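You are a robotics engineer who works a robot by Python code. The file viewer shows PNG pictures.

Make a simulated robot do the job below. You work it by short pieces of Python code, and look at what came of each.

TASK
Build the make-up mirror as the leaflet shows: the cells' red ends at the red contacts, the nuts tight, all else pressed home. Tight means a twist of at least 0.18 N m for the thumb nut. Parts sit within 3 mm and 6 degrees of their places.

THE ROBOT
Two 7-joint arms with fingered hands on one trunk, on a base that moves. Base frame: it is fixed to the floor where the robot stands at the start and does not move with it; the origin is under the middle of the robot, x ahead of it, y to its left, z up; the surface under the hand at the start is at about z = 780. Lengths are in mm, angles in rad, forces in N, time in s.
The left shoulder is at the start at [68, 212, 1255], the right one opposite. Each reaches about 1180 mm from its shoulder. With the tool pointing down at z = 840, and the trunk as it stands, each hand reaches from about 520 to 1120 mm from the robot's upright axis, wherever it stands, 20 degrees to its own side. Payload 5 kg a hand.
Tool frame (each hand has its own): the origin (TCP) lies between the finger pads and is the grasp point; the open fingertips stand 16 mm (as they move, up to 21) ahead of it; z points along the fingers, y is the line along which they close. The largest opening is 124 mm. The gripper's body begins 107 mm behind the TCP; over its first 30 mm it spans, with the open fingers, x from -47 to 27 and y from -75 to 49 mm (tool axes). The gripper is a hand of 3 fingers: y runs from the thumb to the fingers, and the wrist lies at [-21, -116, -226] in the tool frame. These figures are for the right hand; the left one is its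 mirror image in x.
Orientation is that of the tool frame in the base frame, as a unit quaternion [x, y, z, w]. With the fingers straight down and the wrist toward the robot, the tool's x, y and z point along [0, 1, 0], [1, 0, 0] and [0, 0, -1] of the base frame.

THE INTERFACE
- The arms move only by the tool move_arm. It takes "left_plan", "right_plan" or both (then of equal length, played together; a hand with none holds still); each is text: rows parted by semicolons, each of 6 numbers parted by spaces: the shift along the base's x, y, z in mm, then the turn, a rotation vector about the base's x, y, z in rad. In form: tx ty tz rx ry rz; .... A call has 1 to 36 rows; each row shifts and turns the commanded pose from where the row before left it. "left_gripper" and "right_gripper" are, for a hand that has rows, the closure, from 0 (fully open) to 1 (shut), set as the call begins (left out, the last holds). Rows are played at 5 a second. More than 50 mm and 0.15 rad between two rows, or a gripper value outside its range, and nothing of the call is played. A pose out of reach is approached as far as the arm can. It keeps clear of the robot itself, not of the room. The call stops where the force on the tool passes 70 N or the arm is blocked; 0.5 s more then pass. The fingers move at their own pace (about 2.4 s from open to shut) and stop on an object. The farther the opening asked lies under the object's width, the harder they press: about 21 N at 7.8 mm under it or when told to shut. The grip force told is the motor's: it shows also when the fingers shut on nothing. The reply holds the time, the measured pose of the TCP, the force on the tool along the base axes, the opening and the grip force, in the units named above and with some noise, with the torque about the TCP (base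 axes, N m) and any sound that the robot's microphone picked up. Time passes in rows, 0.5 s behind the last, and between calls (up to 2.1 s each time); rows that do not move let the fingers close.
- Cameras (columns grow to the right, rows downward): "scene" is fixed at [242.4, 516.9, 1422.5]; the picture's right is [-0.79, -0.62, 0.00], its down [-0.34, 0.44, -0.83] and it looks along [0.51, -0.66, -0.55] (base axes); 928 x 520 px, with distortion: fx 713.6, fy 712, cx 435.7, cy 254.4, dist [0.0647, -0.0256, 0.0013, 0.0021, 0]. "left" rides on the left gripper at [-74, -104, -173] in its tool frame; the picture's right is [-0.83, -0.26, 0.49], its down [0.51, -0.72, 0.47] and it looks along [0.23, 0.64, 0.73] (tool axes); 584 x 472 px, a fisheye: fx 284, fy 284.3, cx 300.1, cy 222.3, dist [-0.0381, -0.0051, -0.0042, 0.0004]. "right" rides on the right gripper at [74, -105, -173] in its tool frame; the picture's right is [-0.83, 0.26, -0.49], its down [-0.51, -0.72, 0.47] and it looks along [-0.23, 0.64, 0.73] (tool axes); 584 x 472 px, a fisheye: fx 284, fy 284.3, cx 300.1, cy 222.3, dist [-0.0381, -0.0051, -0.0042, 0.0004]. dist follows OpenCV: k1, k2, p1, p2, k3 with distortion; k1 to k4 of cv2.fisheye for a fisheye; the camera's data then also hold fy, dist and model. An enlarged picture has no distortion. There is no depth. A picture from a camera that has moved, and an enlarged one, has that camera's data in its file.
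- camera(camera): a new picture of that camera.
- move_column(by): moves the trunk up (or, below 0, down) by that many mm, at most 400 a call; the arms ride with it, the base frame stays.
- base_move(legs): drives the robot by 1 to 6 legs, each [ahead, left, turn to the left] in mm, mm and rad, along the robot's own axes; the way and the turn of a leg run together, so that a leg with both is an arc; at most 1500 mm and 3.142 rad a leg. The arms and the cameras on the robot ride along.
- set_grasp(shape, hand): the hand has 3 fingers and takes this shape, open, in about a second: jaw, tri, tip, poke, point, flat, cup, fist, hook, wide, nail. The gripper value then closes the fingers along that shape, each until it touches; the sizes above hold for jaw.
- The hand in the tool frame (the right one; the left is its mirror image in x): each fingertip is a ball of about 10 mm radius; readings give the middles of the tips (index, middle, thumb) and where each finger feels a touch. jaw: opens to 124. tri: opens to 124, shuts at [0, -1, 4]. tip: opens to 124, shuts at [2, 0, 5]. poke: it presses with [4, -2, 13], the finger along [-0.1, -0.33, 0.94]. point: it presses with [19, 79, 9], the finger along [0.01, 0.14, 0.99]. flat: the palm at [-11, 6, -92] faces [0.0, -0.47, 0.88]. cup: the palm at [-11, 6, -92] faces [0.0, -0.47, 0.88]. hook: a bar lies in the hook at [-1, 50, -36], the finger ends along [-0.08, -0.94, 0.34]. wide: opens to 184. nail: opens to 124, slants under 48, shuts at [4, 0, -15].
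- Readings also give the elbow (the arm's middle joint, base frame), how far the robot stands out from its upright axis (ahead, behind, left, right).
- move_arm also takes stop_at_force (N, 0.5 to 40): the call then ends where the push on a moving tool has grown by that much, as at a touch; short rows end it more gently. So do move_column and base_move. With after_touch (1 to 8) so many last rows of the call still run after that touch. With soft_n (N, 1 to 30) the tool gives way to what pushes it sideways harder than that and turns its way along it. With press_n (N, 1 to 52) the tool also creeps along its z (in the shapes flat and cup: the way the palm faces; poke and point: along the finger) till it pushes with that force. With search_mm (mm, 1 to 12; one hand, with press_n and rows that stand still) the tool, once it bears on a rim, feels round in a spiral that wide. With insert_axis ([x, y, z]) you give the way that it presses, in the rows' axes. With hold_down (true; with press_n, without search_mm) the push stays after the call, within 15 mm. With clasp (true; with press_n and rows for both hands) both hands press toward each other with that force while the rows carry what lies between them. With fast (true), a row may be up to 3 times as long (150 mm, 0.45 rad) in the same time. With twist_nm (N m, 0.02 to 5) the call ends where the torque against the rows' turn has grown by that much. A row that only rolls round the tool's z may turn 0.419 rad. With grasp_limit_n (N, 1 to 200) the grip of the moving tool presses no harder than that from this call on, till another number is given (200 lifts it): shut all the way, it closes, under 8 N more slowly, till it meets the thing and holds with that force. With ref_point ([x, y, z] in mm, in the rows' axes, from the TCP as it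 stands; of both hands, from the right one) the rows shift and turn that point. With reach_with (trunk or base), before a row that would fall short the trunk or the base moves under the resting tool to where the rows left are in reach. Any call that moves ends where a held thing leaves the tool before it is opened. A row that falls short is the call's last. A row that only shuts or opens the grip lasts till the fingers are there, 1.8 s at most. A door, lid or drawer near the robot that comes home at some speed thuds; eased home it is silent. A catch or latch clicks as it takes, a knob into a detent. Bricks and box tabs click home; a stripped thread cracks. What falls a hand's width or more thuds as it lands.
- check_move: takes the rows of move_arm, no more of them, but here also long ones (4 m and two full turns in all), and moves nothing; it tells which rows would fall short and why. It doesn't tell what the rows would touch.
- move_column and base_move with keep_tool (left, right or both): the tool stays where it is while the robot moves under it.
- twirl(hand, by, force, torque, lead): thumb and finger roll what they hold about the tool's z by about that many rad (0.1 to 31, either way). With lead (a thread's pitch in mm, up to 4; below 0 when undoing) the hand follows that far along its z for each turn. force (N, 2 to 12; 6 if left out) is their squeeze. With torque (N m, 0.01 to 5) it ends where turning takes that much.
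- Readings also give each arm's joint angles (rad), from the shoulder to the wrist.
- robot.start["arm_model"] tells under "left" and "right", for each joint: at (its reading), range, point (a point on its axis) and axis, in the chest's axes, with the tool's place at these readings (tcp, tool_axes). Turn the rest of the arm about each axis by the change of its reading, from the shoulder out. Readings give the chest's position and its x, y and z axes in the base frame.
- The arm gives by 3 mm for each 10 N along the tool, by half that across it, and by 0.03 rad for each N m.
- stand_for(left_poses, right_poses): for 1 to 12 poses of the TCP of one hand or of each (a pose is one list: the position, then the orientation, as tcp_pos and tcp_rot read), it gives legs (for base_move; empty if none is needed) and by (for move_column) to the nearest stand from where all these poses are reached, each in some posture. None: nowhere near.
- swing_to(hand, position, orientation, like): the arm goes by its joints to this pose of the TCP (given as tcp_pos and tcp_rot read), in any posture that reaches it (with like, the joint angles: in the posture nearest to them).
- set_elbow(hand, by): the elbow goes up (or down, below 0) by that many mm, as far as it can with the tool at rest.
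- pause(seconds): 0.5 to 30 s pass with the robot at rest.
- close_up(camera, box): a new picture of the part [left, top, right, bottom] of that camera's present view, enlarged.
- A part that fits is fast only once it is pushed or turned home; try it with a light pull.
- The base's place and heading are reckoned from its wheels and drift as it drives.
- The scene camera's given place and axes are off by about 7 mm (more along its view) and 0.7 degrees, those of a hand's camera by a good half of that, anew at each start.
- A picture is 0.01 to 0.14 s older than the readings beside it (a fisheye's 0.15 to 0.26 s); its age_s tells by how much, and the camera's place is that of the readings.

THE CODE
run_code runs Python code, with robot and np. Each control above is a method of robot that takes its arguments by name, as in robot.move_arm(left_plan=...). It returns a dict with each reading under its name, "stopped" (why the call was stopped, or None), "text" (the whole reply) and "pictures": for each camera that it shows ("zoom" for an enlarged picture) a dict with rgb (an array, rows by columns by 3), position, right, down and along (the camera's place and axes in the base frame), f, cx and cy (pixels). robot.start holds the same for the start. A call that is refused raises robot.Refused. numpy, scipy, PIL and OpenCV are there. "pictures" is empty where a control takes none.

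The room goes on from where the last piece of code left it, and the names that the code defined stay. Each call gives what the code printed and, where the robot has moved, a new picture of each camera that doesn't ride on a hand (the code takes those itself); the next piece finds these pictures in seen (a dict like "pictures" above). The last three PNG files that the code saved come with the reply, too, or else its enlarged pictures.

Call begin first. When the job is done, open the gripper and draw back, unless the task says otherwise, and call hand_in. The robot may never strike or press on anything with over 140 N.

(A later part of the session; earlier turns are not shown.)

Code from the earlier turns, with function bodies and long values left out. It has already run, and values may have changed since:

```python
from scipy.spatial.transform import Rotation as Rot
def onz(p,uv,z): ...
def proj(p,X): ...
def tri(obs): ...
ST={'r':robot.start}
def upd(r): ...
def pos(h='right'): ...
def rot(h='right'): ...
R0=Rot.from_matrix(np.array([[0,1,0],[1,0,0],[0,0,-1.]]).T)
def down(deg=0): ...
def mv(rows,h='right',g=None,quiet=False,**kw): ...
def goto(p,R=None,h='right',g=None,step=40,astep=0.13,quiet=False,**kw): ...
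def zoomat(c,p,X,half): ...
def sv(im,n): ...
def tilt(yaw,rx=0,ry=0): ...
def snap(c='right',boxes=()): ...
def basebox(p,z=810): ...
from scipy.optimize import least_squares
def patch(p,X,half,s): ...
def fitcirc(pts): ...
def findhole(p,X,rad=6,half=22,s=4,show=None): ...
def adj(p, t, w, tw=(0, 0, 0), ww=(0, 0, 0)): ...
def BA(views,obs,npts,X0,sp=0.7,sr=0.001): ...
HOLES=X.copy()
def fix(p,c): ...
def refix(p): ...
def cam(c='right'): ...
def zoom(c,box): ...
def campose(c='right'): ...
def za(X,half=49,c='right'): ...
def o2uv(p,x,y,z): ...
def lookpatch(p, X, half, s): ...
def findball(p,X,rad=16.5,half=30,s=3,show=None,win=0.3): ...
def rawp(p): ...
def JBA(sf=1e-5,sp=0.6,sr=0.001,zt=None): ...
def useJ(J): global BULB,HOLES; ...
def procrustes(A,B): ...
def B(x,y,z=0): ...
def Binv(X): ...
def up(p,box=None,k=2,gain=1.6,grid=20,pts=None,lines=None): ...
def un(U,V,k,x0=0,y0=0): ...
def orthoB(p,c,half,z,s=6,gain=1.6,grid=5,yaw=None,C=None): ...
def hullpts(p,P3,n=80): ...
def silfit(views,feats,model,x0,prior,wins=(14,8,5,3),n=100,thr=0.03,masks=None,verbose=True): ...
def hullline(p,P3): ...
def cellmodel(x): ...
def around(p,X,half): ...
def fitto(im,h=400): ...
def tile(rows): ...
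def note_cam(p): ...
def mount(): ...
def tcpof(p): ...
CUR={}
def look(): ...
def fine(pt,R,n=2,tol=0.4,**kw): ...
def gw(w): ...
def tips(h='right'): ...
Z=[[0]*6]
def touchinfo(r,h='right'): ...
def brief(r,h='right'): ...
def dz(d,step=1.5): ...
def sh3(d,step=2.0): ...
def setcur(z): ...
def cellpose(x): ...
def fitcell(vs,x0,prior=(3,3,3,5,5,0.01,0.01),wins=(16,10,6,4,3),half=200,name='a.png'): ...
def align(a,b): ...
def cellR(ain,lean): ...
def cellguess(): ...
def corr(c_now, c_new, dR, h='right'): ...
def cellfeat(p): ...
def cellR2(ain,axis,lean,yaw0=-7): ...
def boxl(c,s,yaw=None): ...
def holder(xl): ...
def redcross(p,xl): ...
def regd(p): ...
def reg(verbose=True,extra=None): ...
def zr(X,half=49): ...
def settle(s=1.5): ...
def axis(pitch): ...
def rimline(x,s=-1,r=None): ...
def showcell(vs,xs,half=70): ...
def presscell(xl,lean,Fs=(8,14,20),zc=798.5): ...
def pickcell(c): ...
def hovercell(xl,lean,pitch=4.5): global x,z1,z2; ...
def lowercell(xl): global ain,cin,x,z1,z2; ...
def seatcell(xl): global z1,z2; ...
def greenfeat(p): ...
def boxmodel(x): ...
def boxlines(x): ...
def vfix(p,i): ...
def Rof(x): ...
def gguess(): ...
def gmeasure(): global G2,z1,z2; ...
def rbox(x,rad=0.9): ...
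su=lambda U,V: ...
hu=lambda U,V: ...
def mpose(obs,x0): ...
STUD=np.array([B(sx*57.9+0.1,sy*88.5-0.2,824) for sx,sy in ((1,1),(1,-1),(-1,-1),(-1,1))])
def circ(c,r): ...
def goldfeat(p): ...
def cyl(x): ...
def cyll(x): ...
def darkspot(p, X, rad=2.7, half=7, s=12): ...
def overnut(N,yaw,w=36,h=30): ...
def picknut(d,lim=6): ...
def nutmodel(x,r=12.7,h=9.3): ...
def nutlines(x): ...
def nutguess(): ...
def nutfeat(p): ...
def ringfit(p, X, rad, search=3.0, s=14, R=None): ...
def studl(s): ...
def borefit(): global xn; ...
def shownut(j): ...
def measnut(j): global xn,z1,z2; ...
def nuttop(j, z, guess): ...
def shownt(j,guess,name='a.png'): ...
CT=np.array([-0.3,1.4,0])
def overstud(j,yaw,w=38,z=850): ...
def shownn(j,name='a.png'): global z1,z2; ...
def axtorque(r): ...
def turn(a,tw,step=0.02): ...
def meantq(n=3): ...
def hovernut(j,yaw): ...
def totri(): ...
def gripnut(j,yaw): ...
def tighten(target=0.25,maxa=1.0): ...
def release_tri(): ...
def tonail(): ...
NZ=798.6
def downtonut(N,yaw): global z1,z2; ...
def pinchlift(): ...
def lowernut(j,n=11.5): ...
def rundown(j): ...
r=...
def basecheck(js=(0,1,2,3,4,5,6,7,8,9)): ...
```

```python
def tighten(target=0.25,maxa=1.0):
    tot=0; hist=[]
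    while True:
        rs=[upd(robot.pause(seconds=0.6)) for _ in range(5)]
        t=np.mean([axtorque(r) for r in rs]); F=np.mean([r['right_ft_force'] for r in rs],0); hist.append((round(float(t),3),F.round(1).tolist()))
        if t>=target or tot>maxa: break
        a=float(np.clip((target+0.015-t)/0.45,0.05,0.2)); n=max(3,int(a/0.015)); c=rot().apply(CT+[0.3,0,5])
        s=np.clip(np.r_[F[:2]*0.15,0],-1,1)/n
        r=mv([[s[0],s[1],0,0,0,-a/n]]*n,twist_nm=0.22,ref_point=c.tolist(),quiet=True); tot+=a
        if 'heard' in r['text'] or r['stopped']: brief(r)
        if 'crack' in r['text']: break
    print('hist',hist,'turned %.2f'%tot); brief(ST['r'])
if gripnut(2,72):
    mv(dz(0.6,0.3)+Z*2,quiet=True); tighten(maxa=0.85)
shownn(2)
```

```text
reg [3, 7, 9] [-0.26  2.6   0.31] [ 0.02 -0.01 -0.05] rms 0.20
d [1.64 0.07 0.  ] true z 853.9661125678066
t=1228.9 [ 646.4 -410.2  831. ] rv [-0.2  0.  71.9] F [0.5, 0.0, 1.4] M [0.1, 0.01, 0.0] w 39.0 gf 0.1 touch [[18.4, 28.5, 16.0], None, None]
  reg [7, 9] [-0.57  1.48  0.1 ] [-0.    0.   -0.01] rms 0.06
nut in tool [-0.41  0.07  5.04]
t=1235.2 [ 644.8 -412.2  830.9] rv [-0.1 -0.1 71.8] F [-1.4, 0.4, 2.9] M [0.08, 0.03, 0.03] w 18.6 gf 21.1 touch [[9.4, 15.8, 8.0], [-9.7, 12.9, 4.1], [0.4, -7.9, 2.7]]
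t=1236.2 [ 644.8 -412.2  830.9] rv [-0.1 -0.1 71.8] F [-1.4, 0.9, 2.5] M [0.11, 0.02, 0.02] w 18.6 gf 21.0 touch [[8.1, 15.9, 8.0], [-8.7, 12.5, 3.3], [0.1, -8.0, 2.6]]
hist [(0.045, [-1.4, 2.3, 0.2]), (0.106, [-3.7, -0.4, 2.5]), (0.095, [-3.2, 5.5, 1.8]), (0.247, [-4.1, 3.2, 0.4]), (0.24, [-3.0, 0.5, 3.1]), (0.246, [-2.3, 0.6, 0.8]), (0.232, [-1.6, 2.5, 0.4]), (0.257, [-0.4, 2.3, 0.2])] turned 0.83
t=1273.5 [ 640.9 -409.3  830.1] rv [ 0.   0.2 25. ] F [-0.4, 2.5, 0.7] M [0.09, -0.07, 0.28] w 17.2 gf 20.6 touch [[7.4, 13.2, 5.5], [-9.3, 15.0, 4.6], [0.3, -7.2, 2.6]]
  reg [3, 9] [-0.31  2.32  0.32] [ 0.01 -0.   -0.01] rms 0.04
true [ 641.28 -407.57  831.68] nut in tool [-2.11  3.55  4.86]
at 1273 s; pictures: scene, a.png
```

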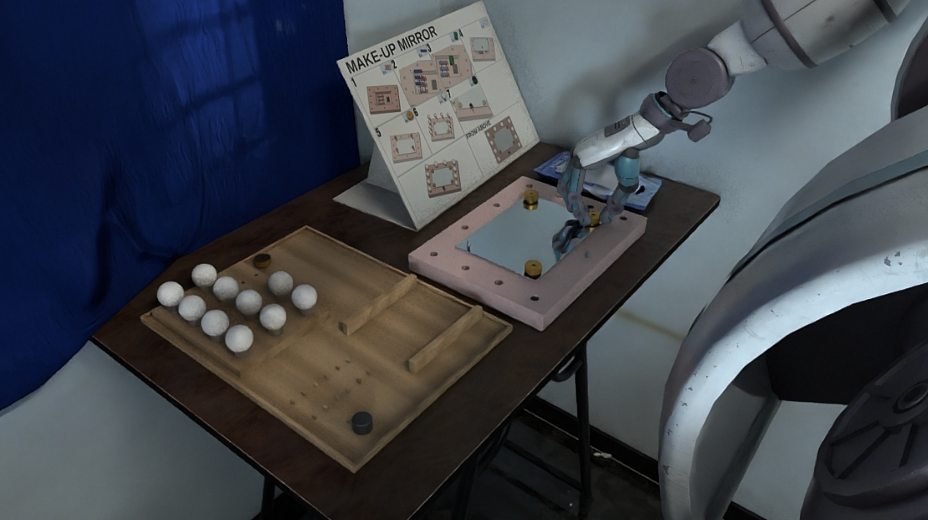

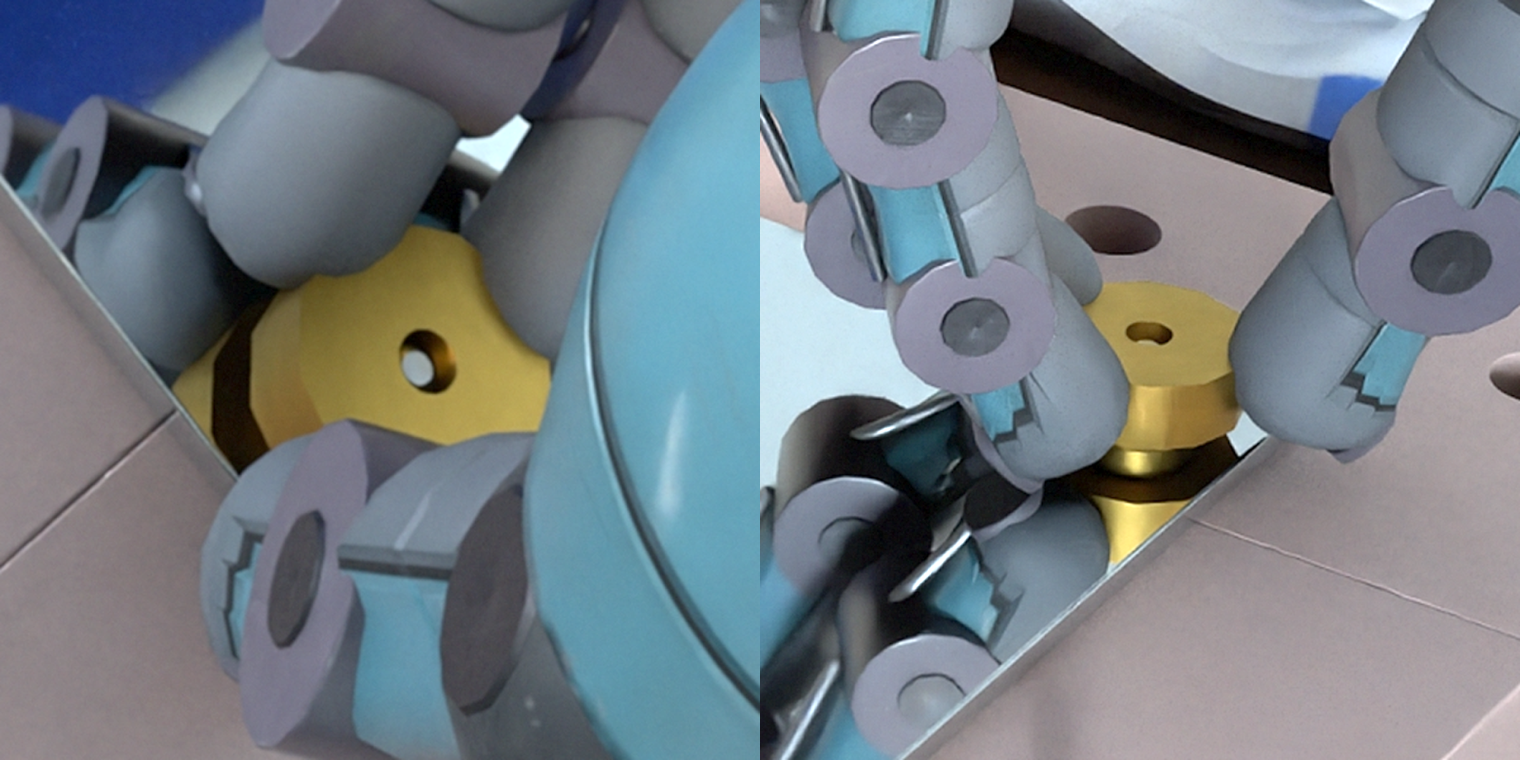

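```python
release_tri(); tonail()
goto([700,-300,915],down(20),quiet=True); goto([860,-120,915],down(0),quiet=True); goto([975,-62,900],down(0),quiet=True); settle(2)
N0=np.array([1014,-37,NZ]); z1=za(N0,60); z2=za(N0,40,'scene')
a,sa=darkspot(z1,N0); b,sb=darkspot(z2,N0); X,e=tri([(z1,proj(z1,a)),(z2,proj(z2,b))]); print(a,sa,b,sb,X,e)
sv(tile([[fitto(up(z1,[0,0,z1['rgb'].shape[1],z1['rgb'].shape[0]],1,grid=0,gain=2.2),700),fitto(up(z2,[150,0,778,520],1,grid=0,gain=2.4),700)]]),'a.png')
```

```text
torque [ 0.02 -0.01 -0.02]
[[4.7, 27.8, -15.1], [-13.2, -4.3, -55.9], [2.6, -28.8, -16.6]]
[1013.9   -35.35  798.6 ] 0.9524455666542053 [1014.15  -34.85  798.6 ] 0.8736535310745239 [1014.26  -35.23  798.3 ] [0.2571449176243601, 0.2571449176243912]
at 1296 s; pictures: scene, a.png
```

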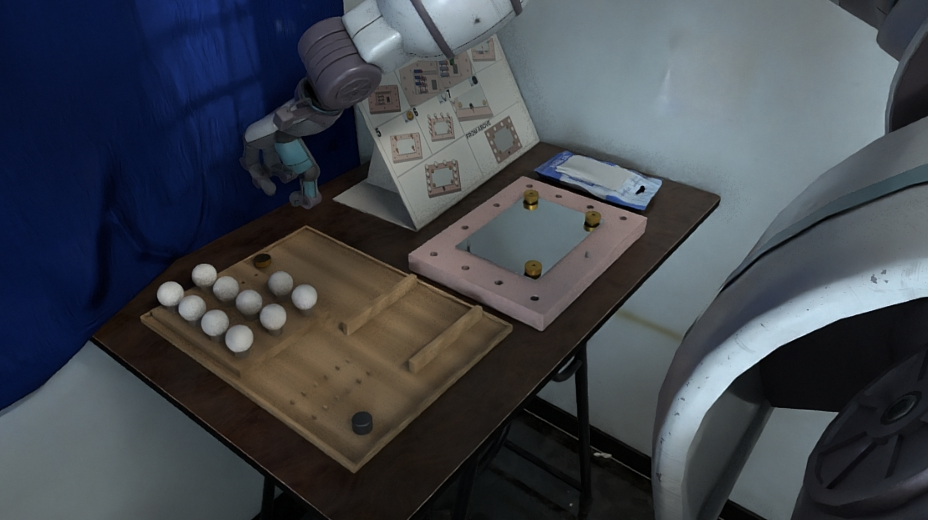

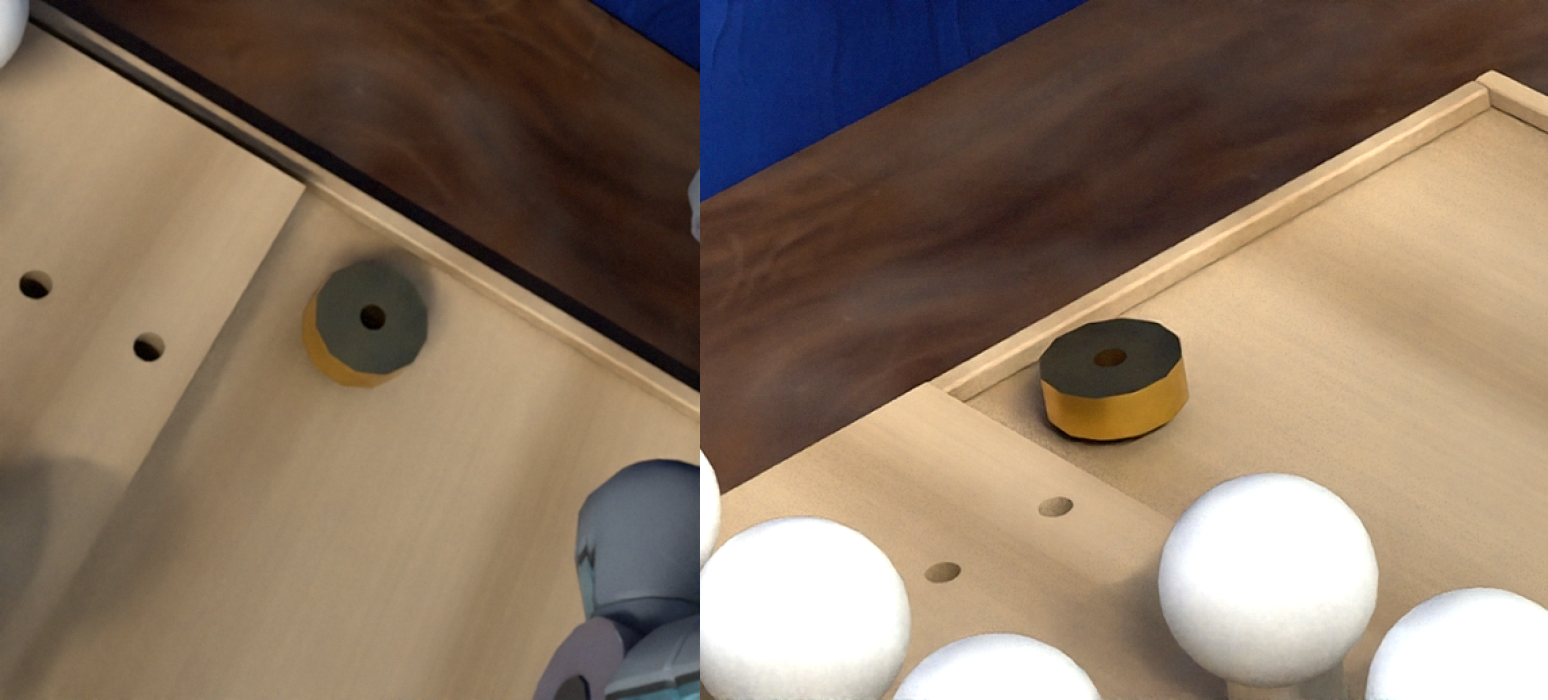

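```python
print(z1['rgb'].shape,z2['rgb'].shape)
def u1(u,v): return np.array([u,v])*z1['rgb'].shape[0]/700
def u2(u,v): return np.array([150+(u-700)*520/700,v*520/700])
print('rack corner',tri([(z1,u1(306,186)),(z2,u2(927,381))]))
for nm,uv,z in [('rim top inner',(1488,84),790),('rim top inner',(950,386),790),('rim floor',(1490,108),785),('rim floor',(965,402),785),('rim outer',(1490,71),790),('rack edge',(1170,517),800)]:
    print(nm,onz(z2,u2(*uv),z))
for nm,uv,z in [('rim floor',(500,308),785),('rim floor',(690,420),785),('rim top in',(500,300),790),('rim top out',(505,291),790),('rack edge',(130,485),800)]:
    print(nm,onz(z1,u1(*uv),z))
```

```text
(584, 584, 3) (518, 928, 3)
rack corner (array([1033.72,  -10.3 ,  798.77]), [0.17659962908406684, 0.17659962908386634])
rim top inner [1036.48 -148.05  790.  ]
rim top inner [1040.43  -19.11  790.  ]
rim floor [1036.1  -147.43  785.  ]
rim floor [1040.59  -21.65  785.  ]
rim outer [1039.6 -151.6  790. ]
rack edge [966.83  -7.24 800.  ]
rim floor [1038.3   -63.75  785.  ]
rim floor [1036.59 -117.61  785.  ]
rim top in [1037.24  -61.76  790.  ]
rim top out [1039.92  -62.05  790.  ]
rack edge [961.14  -8.22 800.  ]
at 1296 s; pictures: none, as the robot has not moved
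```

```python
N0=np.array([1014.2,-35.2,NZ])
z1,d=overnut(N0,-3,w=31)
mv(sh3([d[0]-1,d[1],-9],2.5)+Z*2,quiet=True); settle(1.5)
z1=za(N0,45); setcur(z1); a,sc=darkspot(z1,N0); mid=tips()[[0,2]].mean(0); d=a-(CUR['p']+CUR['R'].apply(mid)); print(a,sc,d)
def show2(X,h1=45,h2=50):
    global z1,z2
    z1=za(X,h1); z2=za(X,h2,'scene')
    sv(tile([[fitto(up(z1,[0,0,z1['rgb'].shape[1],z1['rgb'].shape[0]],1,grid=0,gain=2.2),650),fitto(up(z2,[130,0,798,518],1,grid=0,gain=2.2),650)]]),'a.png')
if np.hypot(*d[:2])<3.5:
    mv(sh3([d[0]-1,d[1],-3],2.5)+Z*2,quiet=True)
    r=mv(dz(-24,1.0),stop_at_force=2); print(tips())
show2(N0,45,36)
```

```text
t=1302.4 [1014.3  -40.4  823.5] rv [ 0.  -0.3 -2.9] F [1.0, 0.0, -0.1] M [-0.01, 0.0, 0.0] w 31.5 gf 0.0 touch None
[[  3.9  26.1 -14.9]
 [-13.6  -4.3 -57.1]
 [  3.2 -25.8 -16. ]]
[1015.77  -35.05  798.6 ] 0.9316582679748535
offset [  1.48   2.79 -41.81]
[1013.43  -34.55  798.6 ] 0.9352350831031799 [  1.86   2.34 -40.29]
t=1306.6 [1010.4  -40.9  818.4] rv [ 0.4 -0.4 -2.8] F [-0.1, -0.2, 0.2] M [0.01, -0.03, 0.01] w 31.5 gf 0.1 touch None
    >> right hand out of reach, approached as far as the arm can: row 5 (row 5: joint 1, 2 at its end (1 is at the shoulder); short by 3.0 mm and 0.0 rad)
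[[  3.9  26.1 -14.9]
 [-13.6  -4.3 -57.1]
 [  3.2 -25.8 -16. ]]
at 1307 s; pictures: scene, a.png
```

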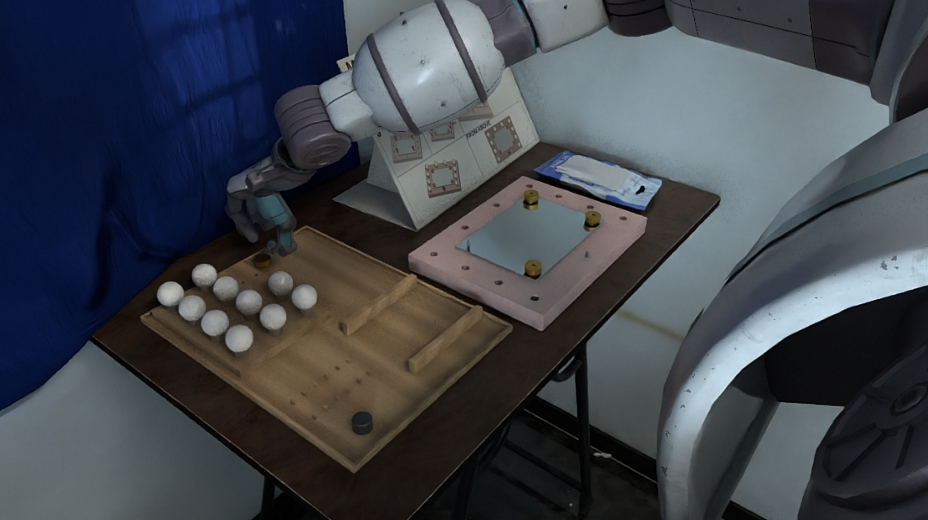

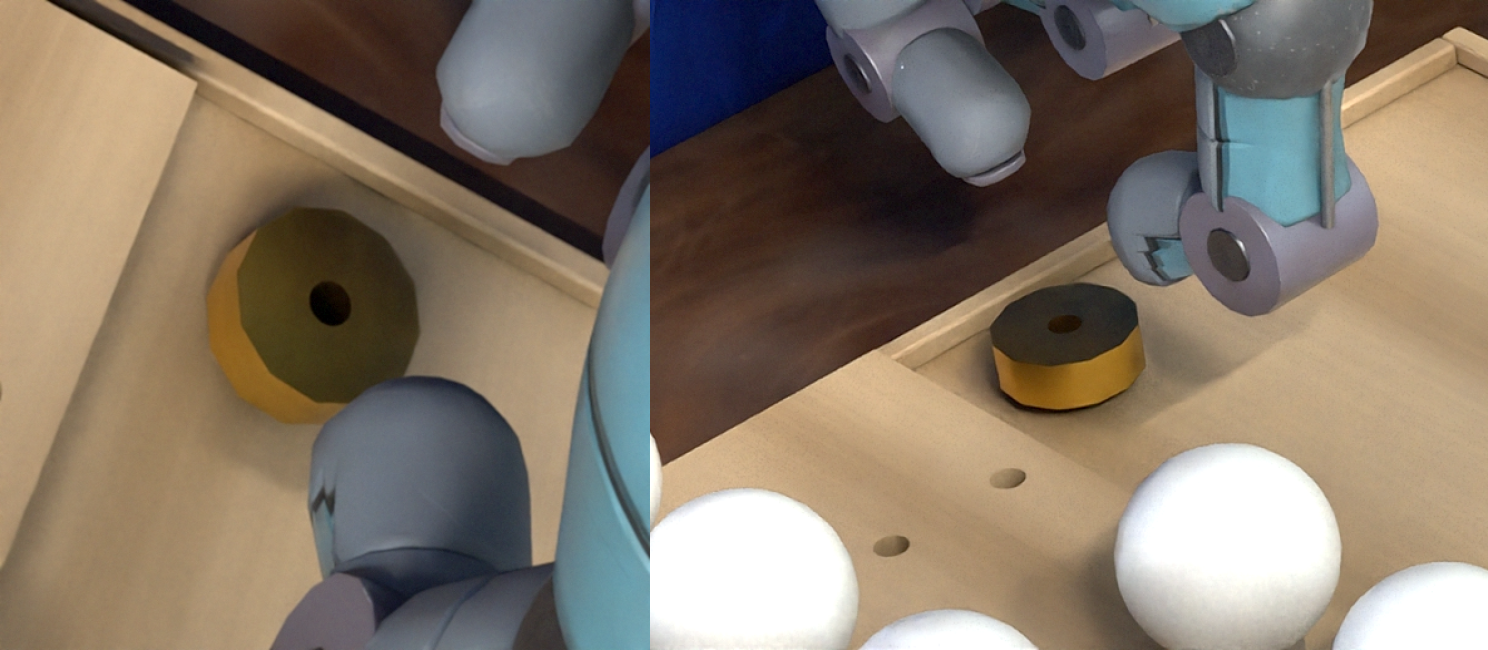

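```python
print({k:v for k,v in ST['r'].items() if 'elbow' in k or 'joint' in k or 'chest' in k})
print([ (np.round(j['range'],2).tolist()) for j in robot.start['arm_model']['right']['joints']] if 'joints' in robot.start['arm_model']['right'] else robot.start['arm_model']['right'])
mv(sh3([-40,-20,90],15)+Z*2)
r=upd(robot.set_elbow(hand='right',by=-300)); brief(r)
print({k:v for k,v in ST['r'].items() if 'elbow' in k or 'joint' in k or 'chest' in k})
```

```text
{'left_joint angles': [0.923, 0.995, -0.073, 1.796, 0.955, -1.466, 0.23], 'left_elbow': [322.6, 739.6, 1040.6], 'right_joint angles': [-1.164, 2.562, 1.168, 1.382, 0.935, -0.798, 1.25], 'right_elbow': [584.0, -319.8, 1225.5], "right joints allow a turn about the tool's z of": [0.0, -0.524], 'chest position': [150.8, 128.5, 1264.2], 'chest axes': [[0.9006, -0.003, -0.4347], [0.0033, 1.0, 0.0], [0.4347, -0.0014, 0.9006]]}
{'at': [1.21841, 0.91281, -0.3845, 2.24519, -2.22093, 1.80991, -2.37592], 'range': [[-1.15192, 2.96706], [-0.40143, 2.56563], [-2.56563, 2.56563], [0.03491, 2.51327], [-2.86234, 2.86234], [-2.00713, 2.00713], [-3.00197, 3.00197]], 'point': [[20.0, -128.0, 0.0], [20.0, -211.7, 0.0], [102.4, -325.3, -30.3], [316.1, -582.0, -73.4], [361.0, -503.9, 41.2], [393.8, -301.8, 260.8], [442.7, -301.8, 235.7]], 'axis': [[0.0, -1.0, 0.0], [-0.3452, 0.0, -0.9385], [0.574, -0.7912, -0.2111], [-0.5589, -0.5669, 0.6051], [0.1091, 0.6732, 0.7314], [-0.316, 0.7211, -0.6165], [0.8898, -0.0002, -0.4563]], 'slides': [False, False, False, False, False, False, False], 'tcp': [596.3, -280.5, 108.4], 'tool_axes': [[0.0003, 1.0, 0.0001], [0.8999, -0.0003, 0.4361], [0.4361, 0.0, -0.8999]]}
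t=1308.7 [973.5 -58.7 906.3] rv [ 0.4 -0.4 -2.8] F [-0.2, 0.1, 0.1] M [-0.07, 0.01, 0.02] w 31.5 gf 0.1 touch None
t=1309.7 [973.1 -59.2 906.2] rv [ 0.4 -0.4 -2.8] F [-0.1, -0.8, -0.4] M [-0.01, -0.02, 0.0] w 31.5 gf 0.0 touch None
    >> right hand out of reach, approached as far as the arm can: row 1
{'left_joint angles': [0.925, 0.995, -0.073, 1.798, 0.956, -1.466, 0.23], 'left_elbow': [321.9, 739.0, 1036.6], 'right_joint angles': [-1.155, 2.41, 1.36, 1.587, 0.935, -0.988, 1.162], 'right_elbow': [548.2, -377.3, 1237.7], 'chest position': [151.9, 128.8, 1264.4], 'chest axes': [[0.9003, -0.0029, -0.4353], [0.0033, 1.0, 0.0001], [0.4353, -0.0016, 0.9003]]}
at 1310 s; pictures: scene
```

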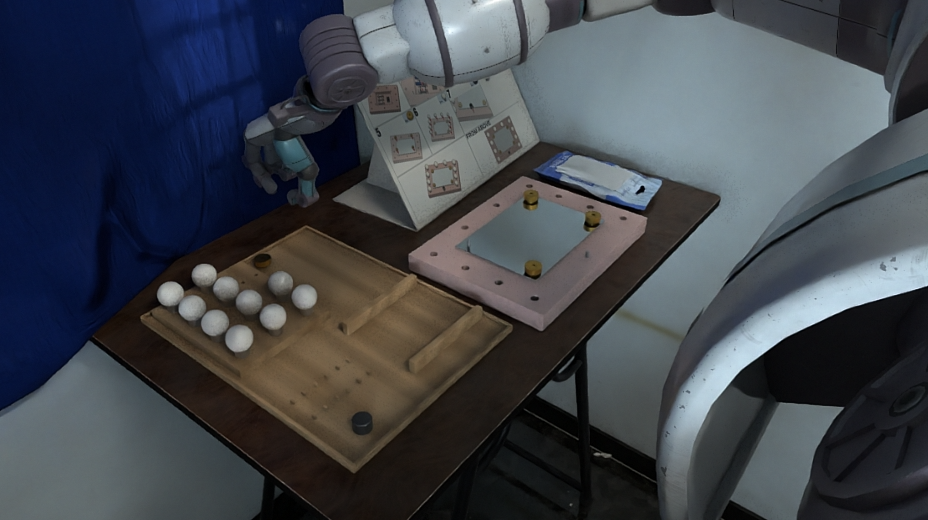

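```python
def jp(): print(ST['r']['right_joint angles'],ST['r']['right_elbow'])
goto([850,-120,930],down(10),quiet=True); jp()
goto([700,-300,930],down(45),quiet=True); jp()
goto([650,-400,920],down(70),quiet=True); jp()
r=upd(robot.set_elbow(hand='right',by=-200)); brief(r); jp()
```

```text
[-0.848, 2.162, 1.011, 1.932, 0.998, -0.787, 1.072] [456.4, -463.0, 1311.7]
[-0.667, 1.635, 0.871, 1.976, 1.791, -0.723, -0.483] [229.6, -559.3, 1261.6]
[-0.635, 1.574, 0.857, 1.759, 2.152, -1.068, -1.26] [204.6, -561.7, 1245.7]
t=1314.4 [ 652.5 -400.2  921.7] rv [-0.3  0.8 70. ] F [0.8, -0.1, 0.3] M [0.01, 0.0, 0.02] w 31.5 gf 0.1 touch None
    >> right hand out of reach, approached as far as the arm can: row 1
[-0.635, 1.578, 0.857, 1.758, 2.147, -1.073, -1.251] [208.3, -562.6, 1249.3]
at 1314 s; pictures: scene
```

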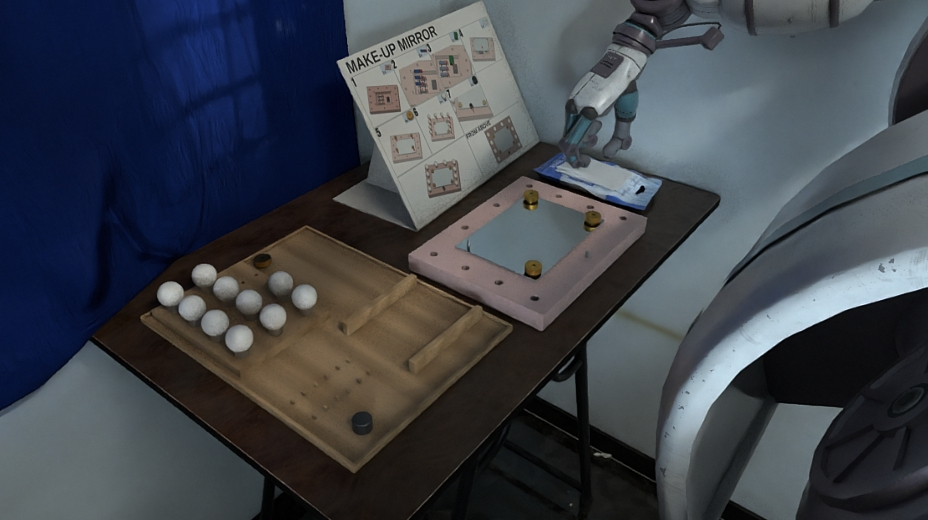

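```python
AM=robot.start['arm_model']['right']; q0=np.array(AM['at']); PT=np.array(AM['point']); AX=np.array(AM['axis']); RG=np.array(AM['range'])
def fk(q):
    R=Rot.identity(); t=np.zeros(3); pts=[]
    for i in range(7):
        pts.append(R.apply(PT[i])+t); Ri=Rot.from_rotvec(AX[i]/np.linalg.norm(AX[i])*(q[i]-q0[i])); t=t+R.apply(PT[i]-Ri.apply(PT[i])); R=R*Ri
    C=Rot.from_matrix(np.array(ST['r']['chest axes']).T); c=np.array(ST['r']['chest position'])
    return C.apply(R.apply(AM['tcp'])+t)+c, C*R*Rot.from_matrix(np.array(AM['tool_axes']).T), C.apply(np.array(pts))+c
def ik(p,R,qs,w=0.5):
    f=lambda q:(lambda o:np.r_[o[0]-p,300*(o[1]*R.inv()).as_rotvec(),w*(q-qs)])(fk(q))
    o=least_squares(f,np.clip(qs,RG[:,0]+.02,RG[:,1]-.02),bounds=(RG[:,0],RG[:,1])); return o.x,np.linalg.norm(o.fun[:6])
qn=np.array(ST['r']['right_joint angles']); print(fk(qn)[0],pos(),fk(qn)[2][3])
for j1 in (0.0,0.4,0.8,1.2):
    q,e=ik(pos(),rot(),np.r_[j1,1.4,0.2-j1,qn[3:]],5); print(q.round(2),round(e,2),fk(q)[2][3].round())
for j1 in (0.4,0.8,1.2,1.6):
    q,e=ik(np.array([1014,-38,781]),down(0),np.r_[j1,0.8,-0.5,1.4,1.2,-1,0.5],5); print('nut',q.round(2),round(e,2),fk(q)[2][3].round())
```

```text
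[ 652.61 -399.84  921.3 ] [ 652.5 -400.2  921.7] [ 205.62 -561.51 1248.23]
[ 0.32  1.47  0.    1.76  2.03 -1.17 -1.19] 0.35 [ 197. -559. 1202.]
[ 0.43  1.54 -0.17  1.76  2.11 -1.11 -1.23] 0.01 [ 202. -561. 1233.]
[ 0.82  1.56 -0.58  1.76  2.13 -1.09 -1.24] 0.01 [ 204. -561. 1243.]
[ 1.22  1.56 -0.98  1.76  2.14 -1.08 -1.25] 0.01 [ 205. -561. 1245.]
nut [ 1.24  0.42 -0.73  1.32  0.44 -1.18  0.56] 0.12 [ 504. -256.  958.]
nut [ 1.27  0.44 -0.79  1.32  0.47 -1.16  0.6 ] 0.11 [ 508. -267.  969.]
nut [ 1.3   0.47 -0.87  1.32  0.51 -1.14  0.64] 0.11 [ 514. -278.  983.]
nut [ 1.35  0.5  -0.96  1.32  0.55 -1.11  0.69] 0.11 [ 520. -289. 1000.]
at 1314 s; pictures: none, as the robot has not moved
```

```python
P=np.array([670,-370,920]); q,e=ik(P,down(65),np.r_[1.2,1.35,-0.95,qn[3:]],10); print(q.round(2),e,fk(q)[2][3].round())
for s in np.linspace(0,1,7):
    o=fk(qn+(q-qn)*s); print(o[0].round(),o[2][3].round())
ok=all(fk(qn+(q-qn)*s)[0][2]>890 for s in np.linspace(0,1,21))
if ok:
    r=upd(robot.swing_to(hand='right',position=P.tolist(),orientation=down(65).as_quat().tolist(),like=q.tolist())); brief(r); jp()
    goto([700,-300,915],down(40),quiet=True); jp()
    goto([860,-120,915],down(5),quiet=True); jp()
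```

```text
[ 1.19  1.54 -0.95  1.8   2.08 -1.   -1.1 ] 0.14742985038326575 [ 214. -560. 1236.]
[ 653. -400.  921.] [ 206. -562. 1248.]
[ 653. -400.  921.] [ 203. -562. 1247.]
[ 654. -397.  921.] [ 201. -562. 1244.]
[ 656. -393.  919.] [ 202. -562. 1241.]
[ 660. -386.  919.] [ 204. -561. 1238.]
[ 665. -378.  919.] [ 208. -561. 1236.]
[ 670. -370.  920.] [ 214. -560. 1236.]
t=1321.5 [ 671.3 -370.1  921.7] rv [-0.1 -0.3 65.2] F [-0.2, -0.9, -0.6] M [0.02, -0.1, -0.03] w 31.5 gf 0.0 touch None
[-1.182, 1.588, 1.44, 1.812, 2.1, -1.0, -1.103] [215.6, -561.9, 1233.4]
[-1.129, 1.63, 1.316, 1.988, 1.658, -0.709, -0.318] [229.6, -557.9, 1246.4]
[-0.853, 2.197, 0.993, 1.913, 0.953, -0.822, 1.197] [469.1, -452.2, 1311.5]
at 1325 s; pictures: scene
```

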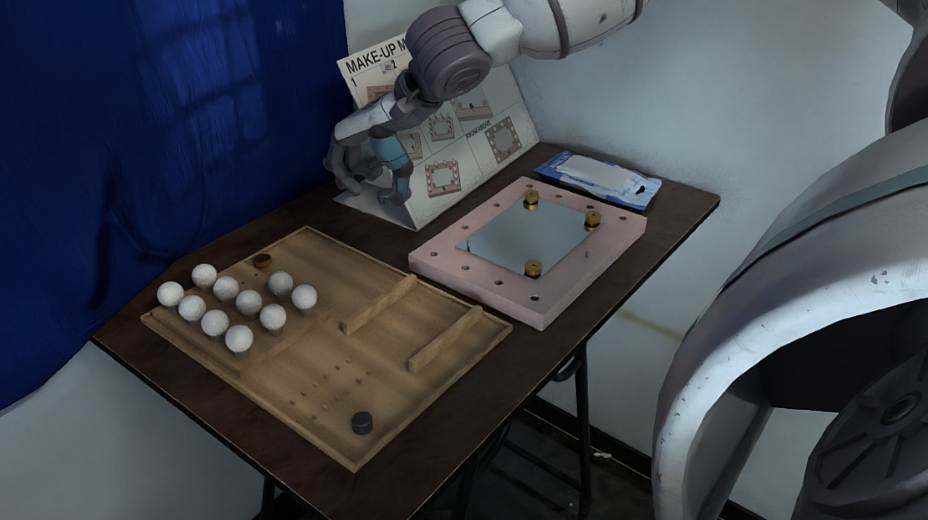

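```python
goto([720,-230,1000],down(40),quiet=True); jp()
qn=np.array(ST['r']['right_joint angles'])
for P,yaw in (([760,-100,1000],25),([800,-50,1000],15),([720,-230,1000],40)):
    q,e=ik(np.array(P),down(yaw),np.r_[1.3,0.8,-1.0,qn[3:]],10); print(P,q.round(2),round(e,1))
    for s in np.linspace(0,1,7):
        o=fk(qn+(q-qn)*s); print('   ',o[0].round(),o[2][3].round(),o[2][5].round(),np.degrees((o[1]*R0.inv()).as_rotvec()).round())
```

```text
[-0.518, 1.733, 0.873, 2.075, 1.655, -0.778, -0.103] [268.6, -549.5, 1286.7]
[760, -100, 1000] [ 1.45  1.1  -0.93  2.15  1.1  -1.23  0.53] 0.6
    [ 719. -232.  999.] [ 268. -552. 1287.] [ 643. -323. 1224.] [-0. -0. 40.]
    [ 700. -288.  997.] [ 221. -560. 1266.] [ 615. -363. 1225.] [-1.  1. 31.]
    [ 688. -306.  983.] [ 197. -562. 1224.] [ 599. -377. 1211.] [ 1.  2. 24.]
    [ 691. -286.  967.] [ 205. -556. 1173.] [ 602. -361. 1193.] [ 4.  2. 21.]
    [ 710. -236.  962.] [ 244. -543. 1132.] [ 621. -317. 1186.] [ 6.  2. 20.]
    [ 736. -169.  973.] [ 308. -523. 1115.] [ 646. -249. 1197.] [ 5.  2. 22.]
    [ 760. -100. 1000.] [ 383. -498. 1132.] [ 664. -169. 1225.] [ 0.  0. 25.]
[800, -50, 1000] [ 1.5   0.92 -0.96  2.09  0.93 -1.39  0.75] 0.7
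    [ 719. -232.  999.] [ 268. -552. 1287.] [ 643. -323. 1224.] [-0. -0. 40.]
    [ 697. -303.  990.] [ 212. -562. 1255.] [ 612. -374. 1220.] [-0.  2. 28.]
    [ 685. -324.  966.] [ 189. -560. 1197.] [ 598. -390. 1196.] [ 3.  3. 19.]
    [ 697. -294.  941.] [ 207. -548. 1132.] [ 609. -365. 1169.] [ 7.  4. 13.]
    [ 728. -226.  935.] [ 266. -524. 1084.] [ 642. -302. 1161.] [ 8.  5. 12.]
    [ 767. -137.  955.] [ 353. -491. 1072.] [ 676. -209. 1182.] [ 7.  4. 13.]
    [ 800.  -50. 1000.] [ 447. -449. 1105.] [ 694. -101. 1225.] [ 0.  0. 15.]
[720, -230, 1000] [ 1.38  1.4  -0.91  2.07  1.54 -0.99 -0.08] 0.1
    [ 719. -232.  999.] [ 268. -552. 1287.] [ 643. -323. 1224.] [-0. -0. 40.]
    [ 708. -274. 1006.] [ 236. -557. 1285.] [ 626. -354. 1233.] [-2.  0. 36.]
    [ 699. -298. 1005.] [ 213. -561. 1269.] [ 613. -375. 1232.] [-1.  0. 34.]
    [ 695. -302. 1000.] [ 204. -562. 1245.] [ 609. -382. 1225.] [-0. -0. 33.]
    [ 698. -288.  995.] [ 212. -561. 1220.] [ 614. -374. 1219.] [ 1. -0. 34.]
    [ 708. -261.  994.] [ 235. -557. 1203.] [ 627. -352. 1218.] [ 1. -0. 36.]
    [ 720. -230. 1000.] [ 268. -551. 1200.] [ 645. -321. 1225.] [ 0.  0. 40.]
at 1328 s; pictures: scene
```

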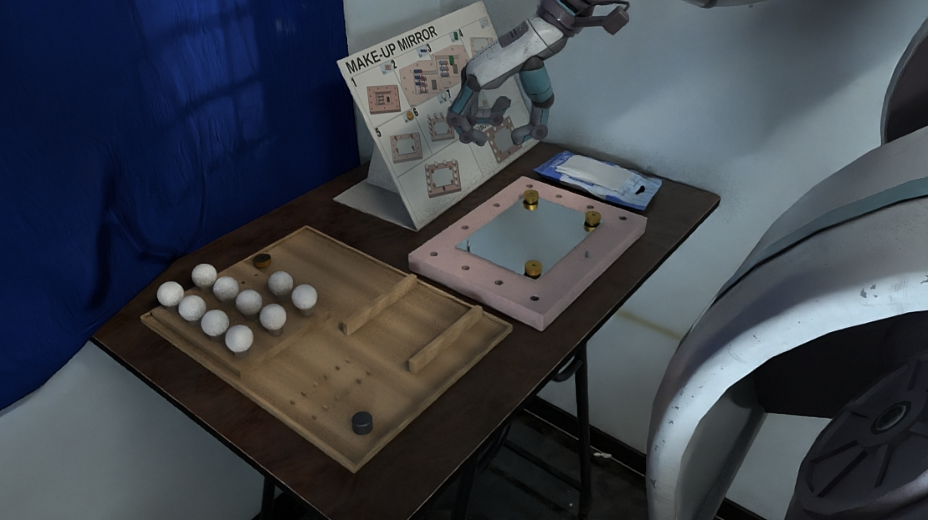

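```python
P=np.array([760,-100,1000]); q,e=ik(P,down(25),np.r_[1.2,0.8,-0.7,qn[3:]],10); print(q.round(2),e)
r=upd(robot.swing_to(hand='right',position=P.tolist(),orientation=down(25).as_quat().tolist(),like=q.tolist())); brief(r); jp()
goto([880,-90,930],down(5),quiet=True); jp()
```

```text
[ 1.31  1.04 -0.75  2.15  1.07 -1.32  0.48] 0.5988884726886241
t=1334.7 [ 759.7  -98.9 1000.1] rv [-0.1  0.2 24.9] F [-1.0, -0.1, -0.5] M [-0.01, -0.01, 0.02] w 31.5 gf 0.0 touch None
[1.279, 1.023, -0.712, 2.152, 1.059, -1.342, 0.469] [386.7, -478.9, 1082.6]
[1.299, 0.796, -0.813, 1.862, 0.726, -1.375, 0.695] [450.5, -408.6, 1039.0]
at 1336 s; pictures: scene
```

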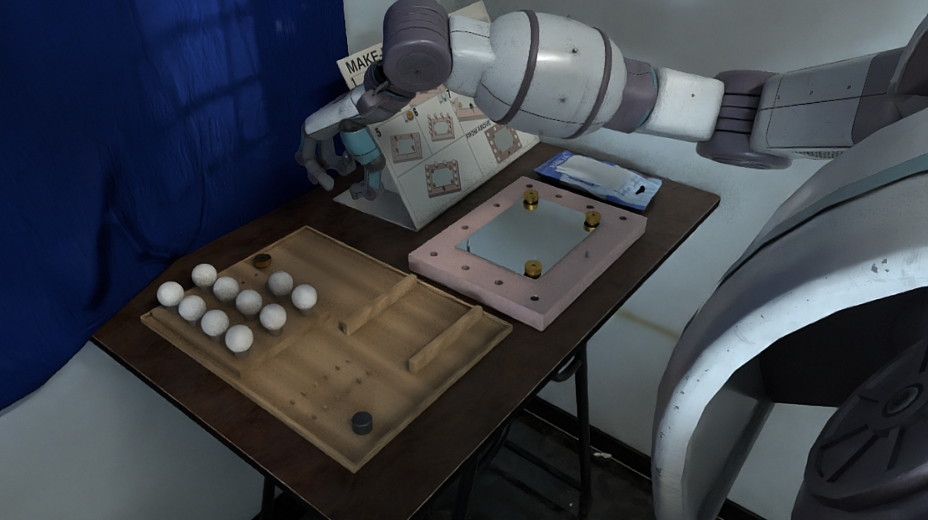

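```python
z1,d=overnut(N0,-3,w=31); jp()
mv(sh3([d[0]-1,d[1],-9],2.5)+Z*2,quiet=True); settle(1.5)
z1=za(N0,45); setcur(z1); a,sc=darkspot(z1,N0); mid=tips()[[0,2]].mean(0); d=a-(CUR['p']+CUR['R'].apply(mid)); print(a,sc,d)
if np.hypot(*d[:2])<3.5:
    mv(sh3([d[0]-1,d[1],-3],2.5)+Z*2,quiet=True)
    r=mv(dz(-24,1.0),stop_at_force=2); print(tips())
show2(N0,45,36); jp()
```

```text
t=1342.0 [1014.1  -40.8  811.3] rv [-0.1 -0.6 -2.8] F [0.1, 0.0, -0.3] M [-0.02, 0.03, 0.01] w 31.5 gf 0.1 touch None
[[  3.9  26.1 -14.9]
 [-13.5  -3.7 -55.5]
 [  2.  -27.  -15.7]]
[1014.02  -35.72  798.6 ] 0.9294494986534119
offset [  2.34   3.85 -28.06]
[1.339, 0.497, -0.902, 1.367, 0.51, -1.189, 0.726] [520.7, -291.9, 998.7]
[1014.85  -34.47  798.6 ] 0.9202211499214172 [  0.32   1.38 -17.25]
t=1349.3 [1014.2  -34.7  785.7] rv [-0.1 -0.7 -2.8] F [0.0, -1.3, 1.1] M [0.02, -0.04, -0.04] w 30.4 gf 0.0 touch [[7.9, 27.4, -5.8], None, None]
    >> stopped in row 15 (right hand): the force on the tool changed by as much as was asked
[[  3.3  26.  -13.7]
 [-13.5  -3.7 -55.5]
 [  2.  -27.  -15.7]]
[1.316, 0.48, -0.906, 1.337, 0.485, -1.154, 0.73] [516.2, -280.8, 991.4]
at 1349 s; pictures: scene, a.png
```

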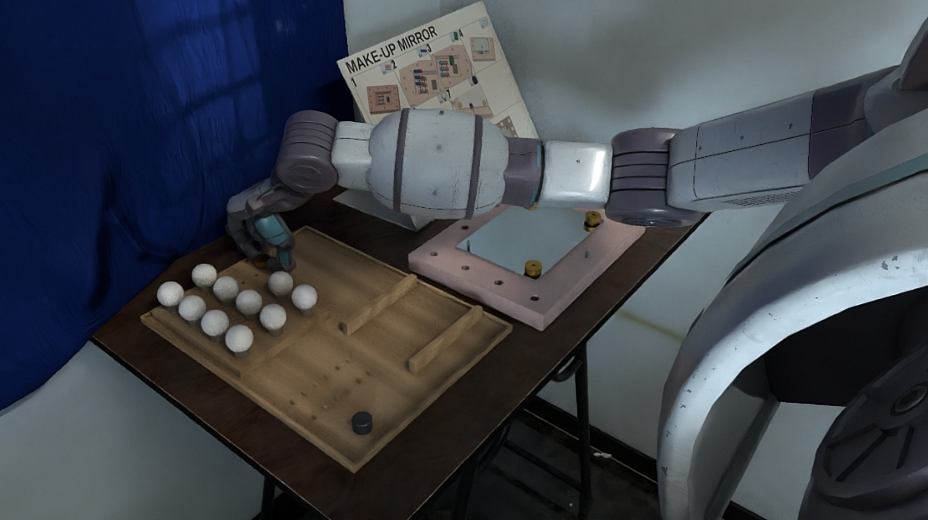

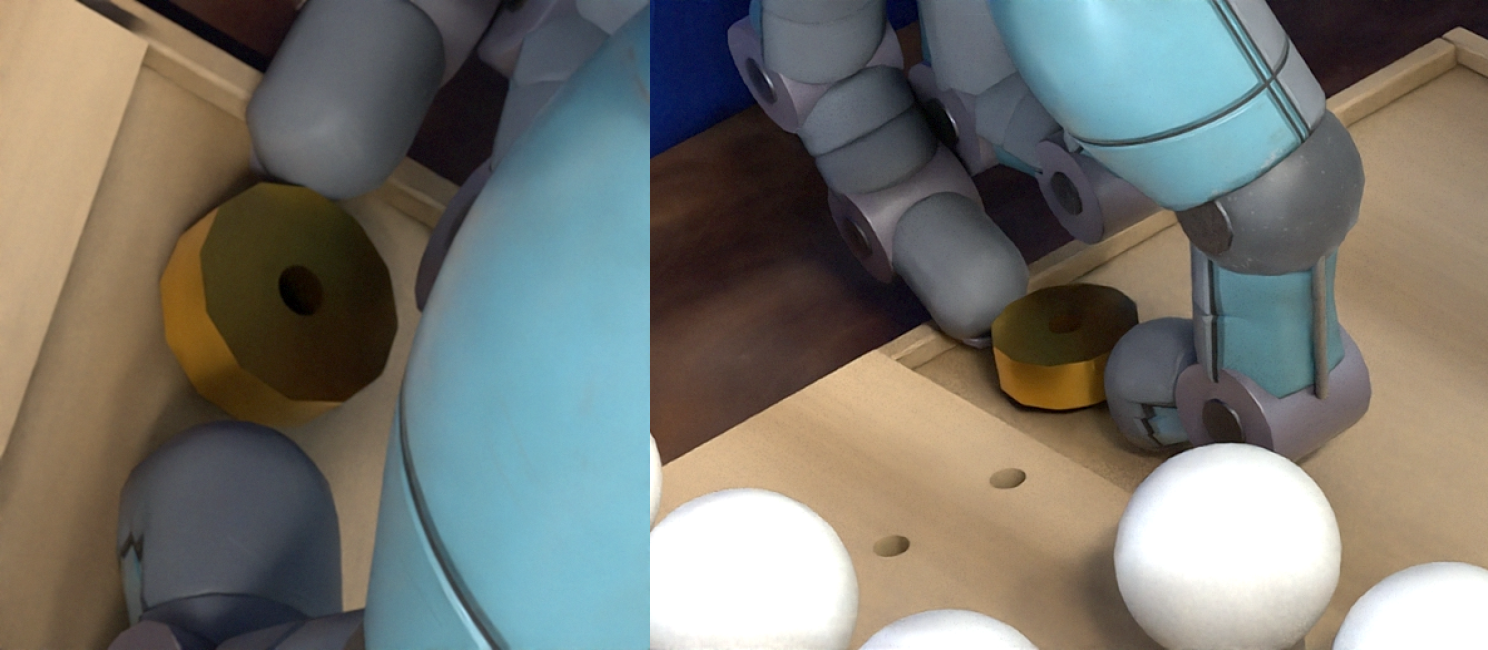

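```python
mv(sh3([-4,0,0],1)+Z*2)
mv(sh3([-6,0,-2.5],0.8),stop_at_force=2.5)
mv(sh3([-10,-2,0],1)+Z*2,stop_at_force=3)
mv(dz(-5,0.7),stop_at_force=2); settle(1); show2(N0+[-15,0,0],45,36)
```

```text
t=1350.6 [1010.1  -35.6  784.7] rv [-0.1 -0.6 -2.8] F [-0.2, -0.2, 0.2] M [0.01, -0.01, -0.01] w 31.0 gf 0.0 touch None
t=1352.7 [1003.   -36.5  782. ] rv [-0.1 -0.6 -2.8] F [0.2, -1.2, 0.0] M [0.0, -0.02, -0.01] w 31.0 gf 0.0 touch None
t=1355.5 [994.3 -38.1 782.6] rv [-0.1 -0.6 -2.8] F [0.4, -0.4, 0.4] M [-0.02, 0.01, -0.01] w 31.0 gf 0.1 touch None
t=1357.1 [994.6 -38.2 782.1] rv [-0.1 -0.6 -2.8] F [0.3, -0.1, 0.7] M [0.0, 0.0, -0.02] w 31.0 gf 0.0 touch [[9.2, 20.1, -5.2], None, None]
    >> stopped in row 5 (right hand): the force on the tool changed by as much as was asked
at 1358 s; pictures: scene, a.png
```

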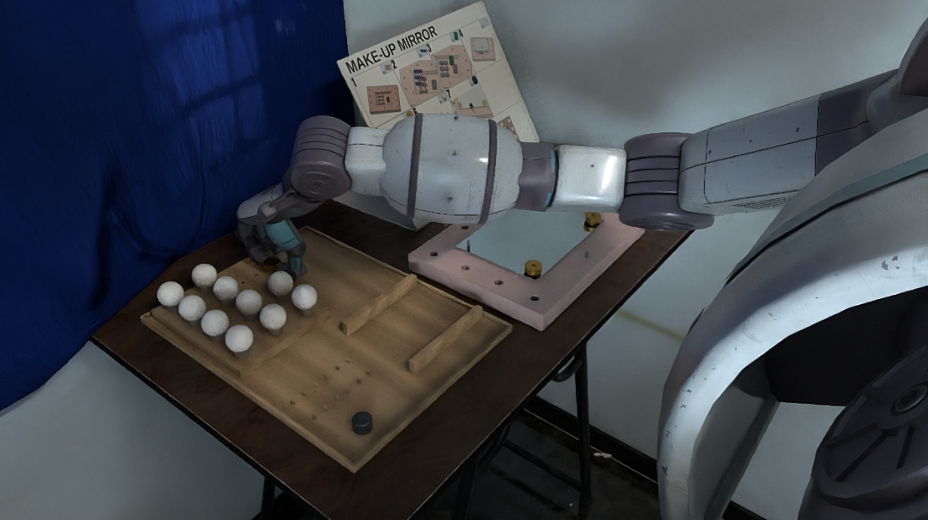

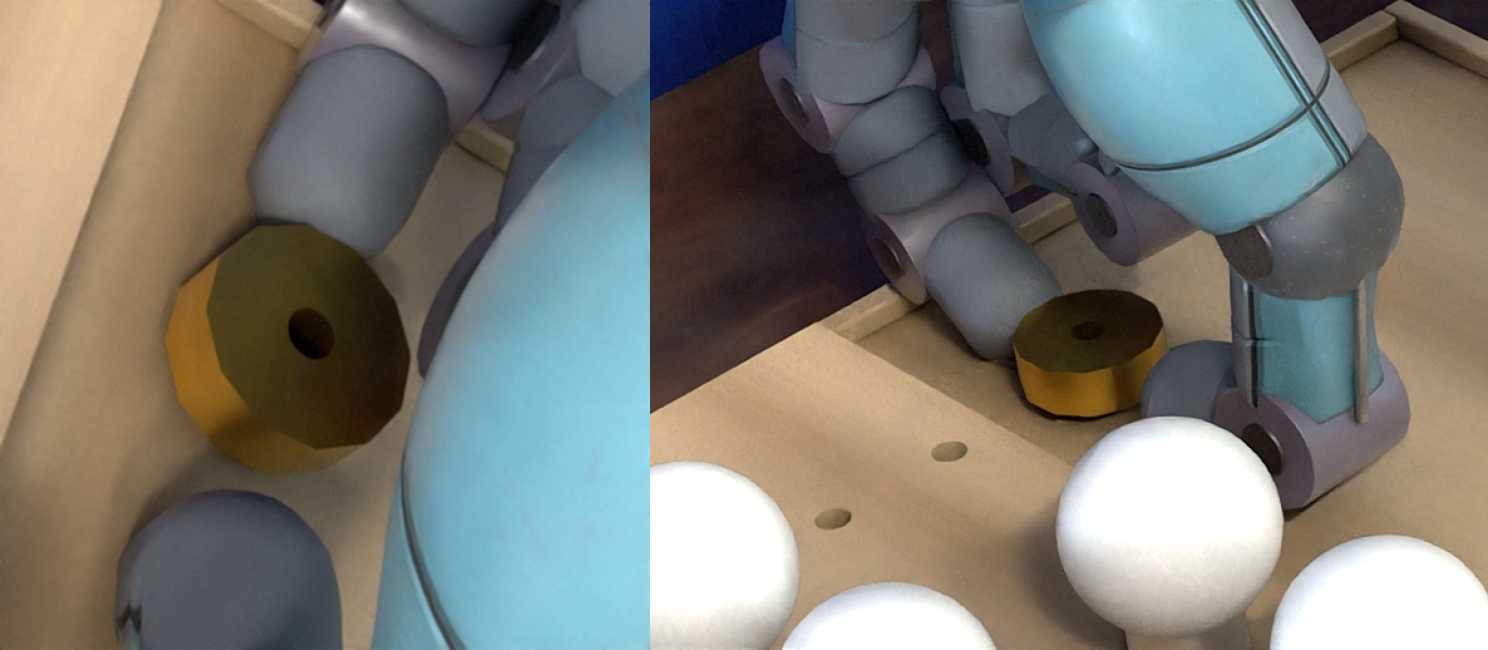

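```python
setcur(z1); a,sc=darkspot(z1,np.array([996,-34,NZ])); mid=tips()[[0,2]].mean(0); d=a-(CUR['p']+CUR['R'].apply(mid)); print(a,sc,d)
if np.hypot(*d[:2])<4.5:
    mv(sh3([d[0]*0.5,d[1],0.5],1)+Z*2,quiet=True)
    if pinchlift():
        goto([pos()[0],pos()[1]-15,890],None,step=15,quiet=True)
        goto([800,-150,890],down(30),step=25,astep=0.1,quiet=True)
        hovernut(0,65); measnut(0); print(Binv(STUD[0]))
```

```text
[995.32 -34.35 798.6 ] 0.8627726435661316 [1.24 1.04 2.37]
t=1361.9 [995.7 -37.2 780.1] rv [ 0.  -0.6 -2.8] F [-0.4, 0.3, 3.9] M [0.0, -0.02, -0.03] w 19.7 gf 6.8 touch [[5.3, 10.9, -13.4], None, [2.7, -13.9, -16.2]]
t=1363.4 [994.9 -36.1 810.3] rv [-0.1 -0.6 -2.8] F [-0.5, 0.1, -1.4] M [0.01, 0.02, -0.01] w 19.1 gf 6.7 touch [[4.9, 11.4, -14.7], None, [2.8, -13.3, -16.8]]
t=1373.5 [ 770.4 -235.1  826. ] rv [-0.7  0.  65.2] F [-0.6, 0.1, -0.7] M [0.01, 0.02, -0.04] w 17.5 gf 6.6 touch [[5.0, 10.1, -15.2], None, [3.8, -13.3, -16.6]]
  reg [1, 2, 3, 5] [-0.52  1.25  0.33] [ 0.01 -0.    0.  ] rms 0.10
guess [ 57.71  87.69 843.3 ] [-0.53 -0.48]
fit [ 766.37 -235.15  843.09   -1.36    4.45] n [102, 115] medres 0.91
[ 59.67  86.58 843.09] [-1.36  4.45]
bore [ 59.12  86.68 843.24] err [0.13 0.13] 3.1 4.8
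[ 58.   88.3 824. ]
at 1373 s; pictures: scene, a.png
```

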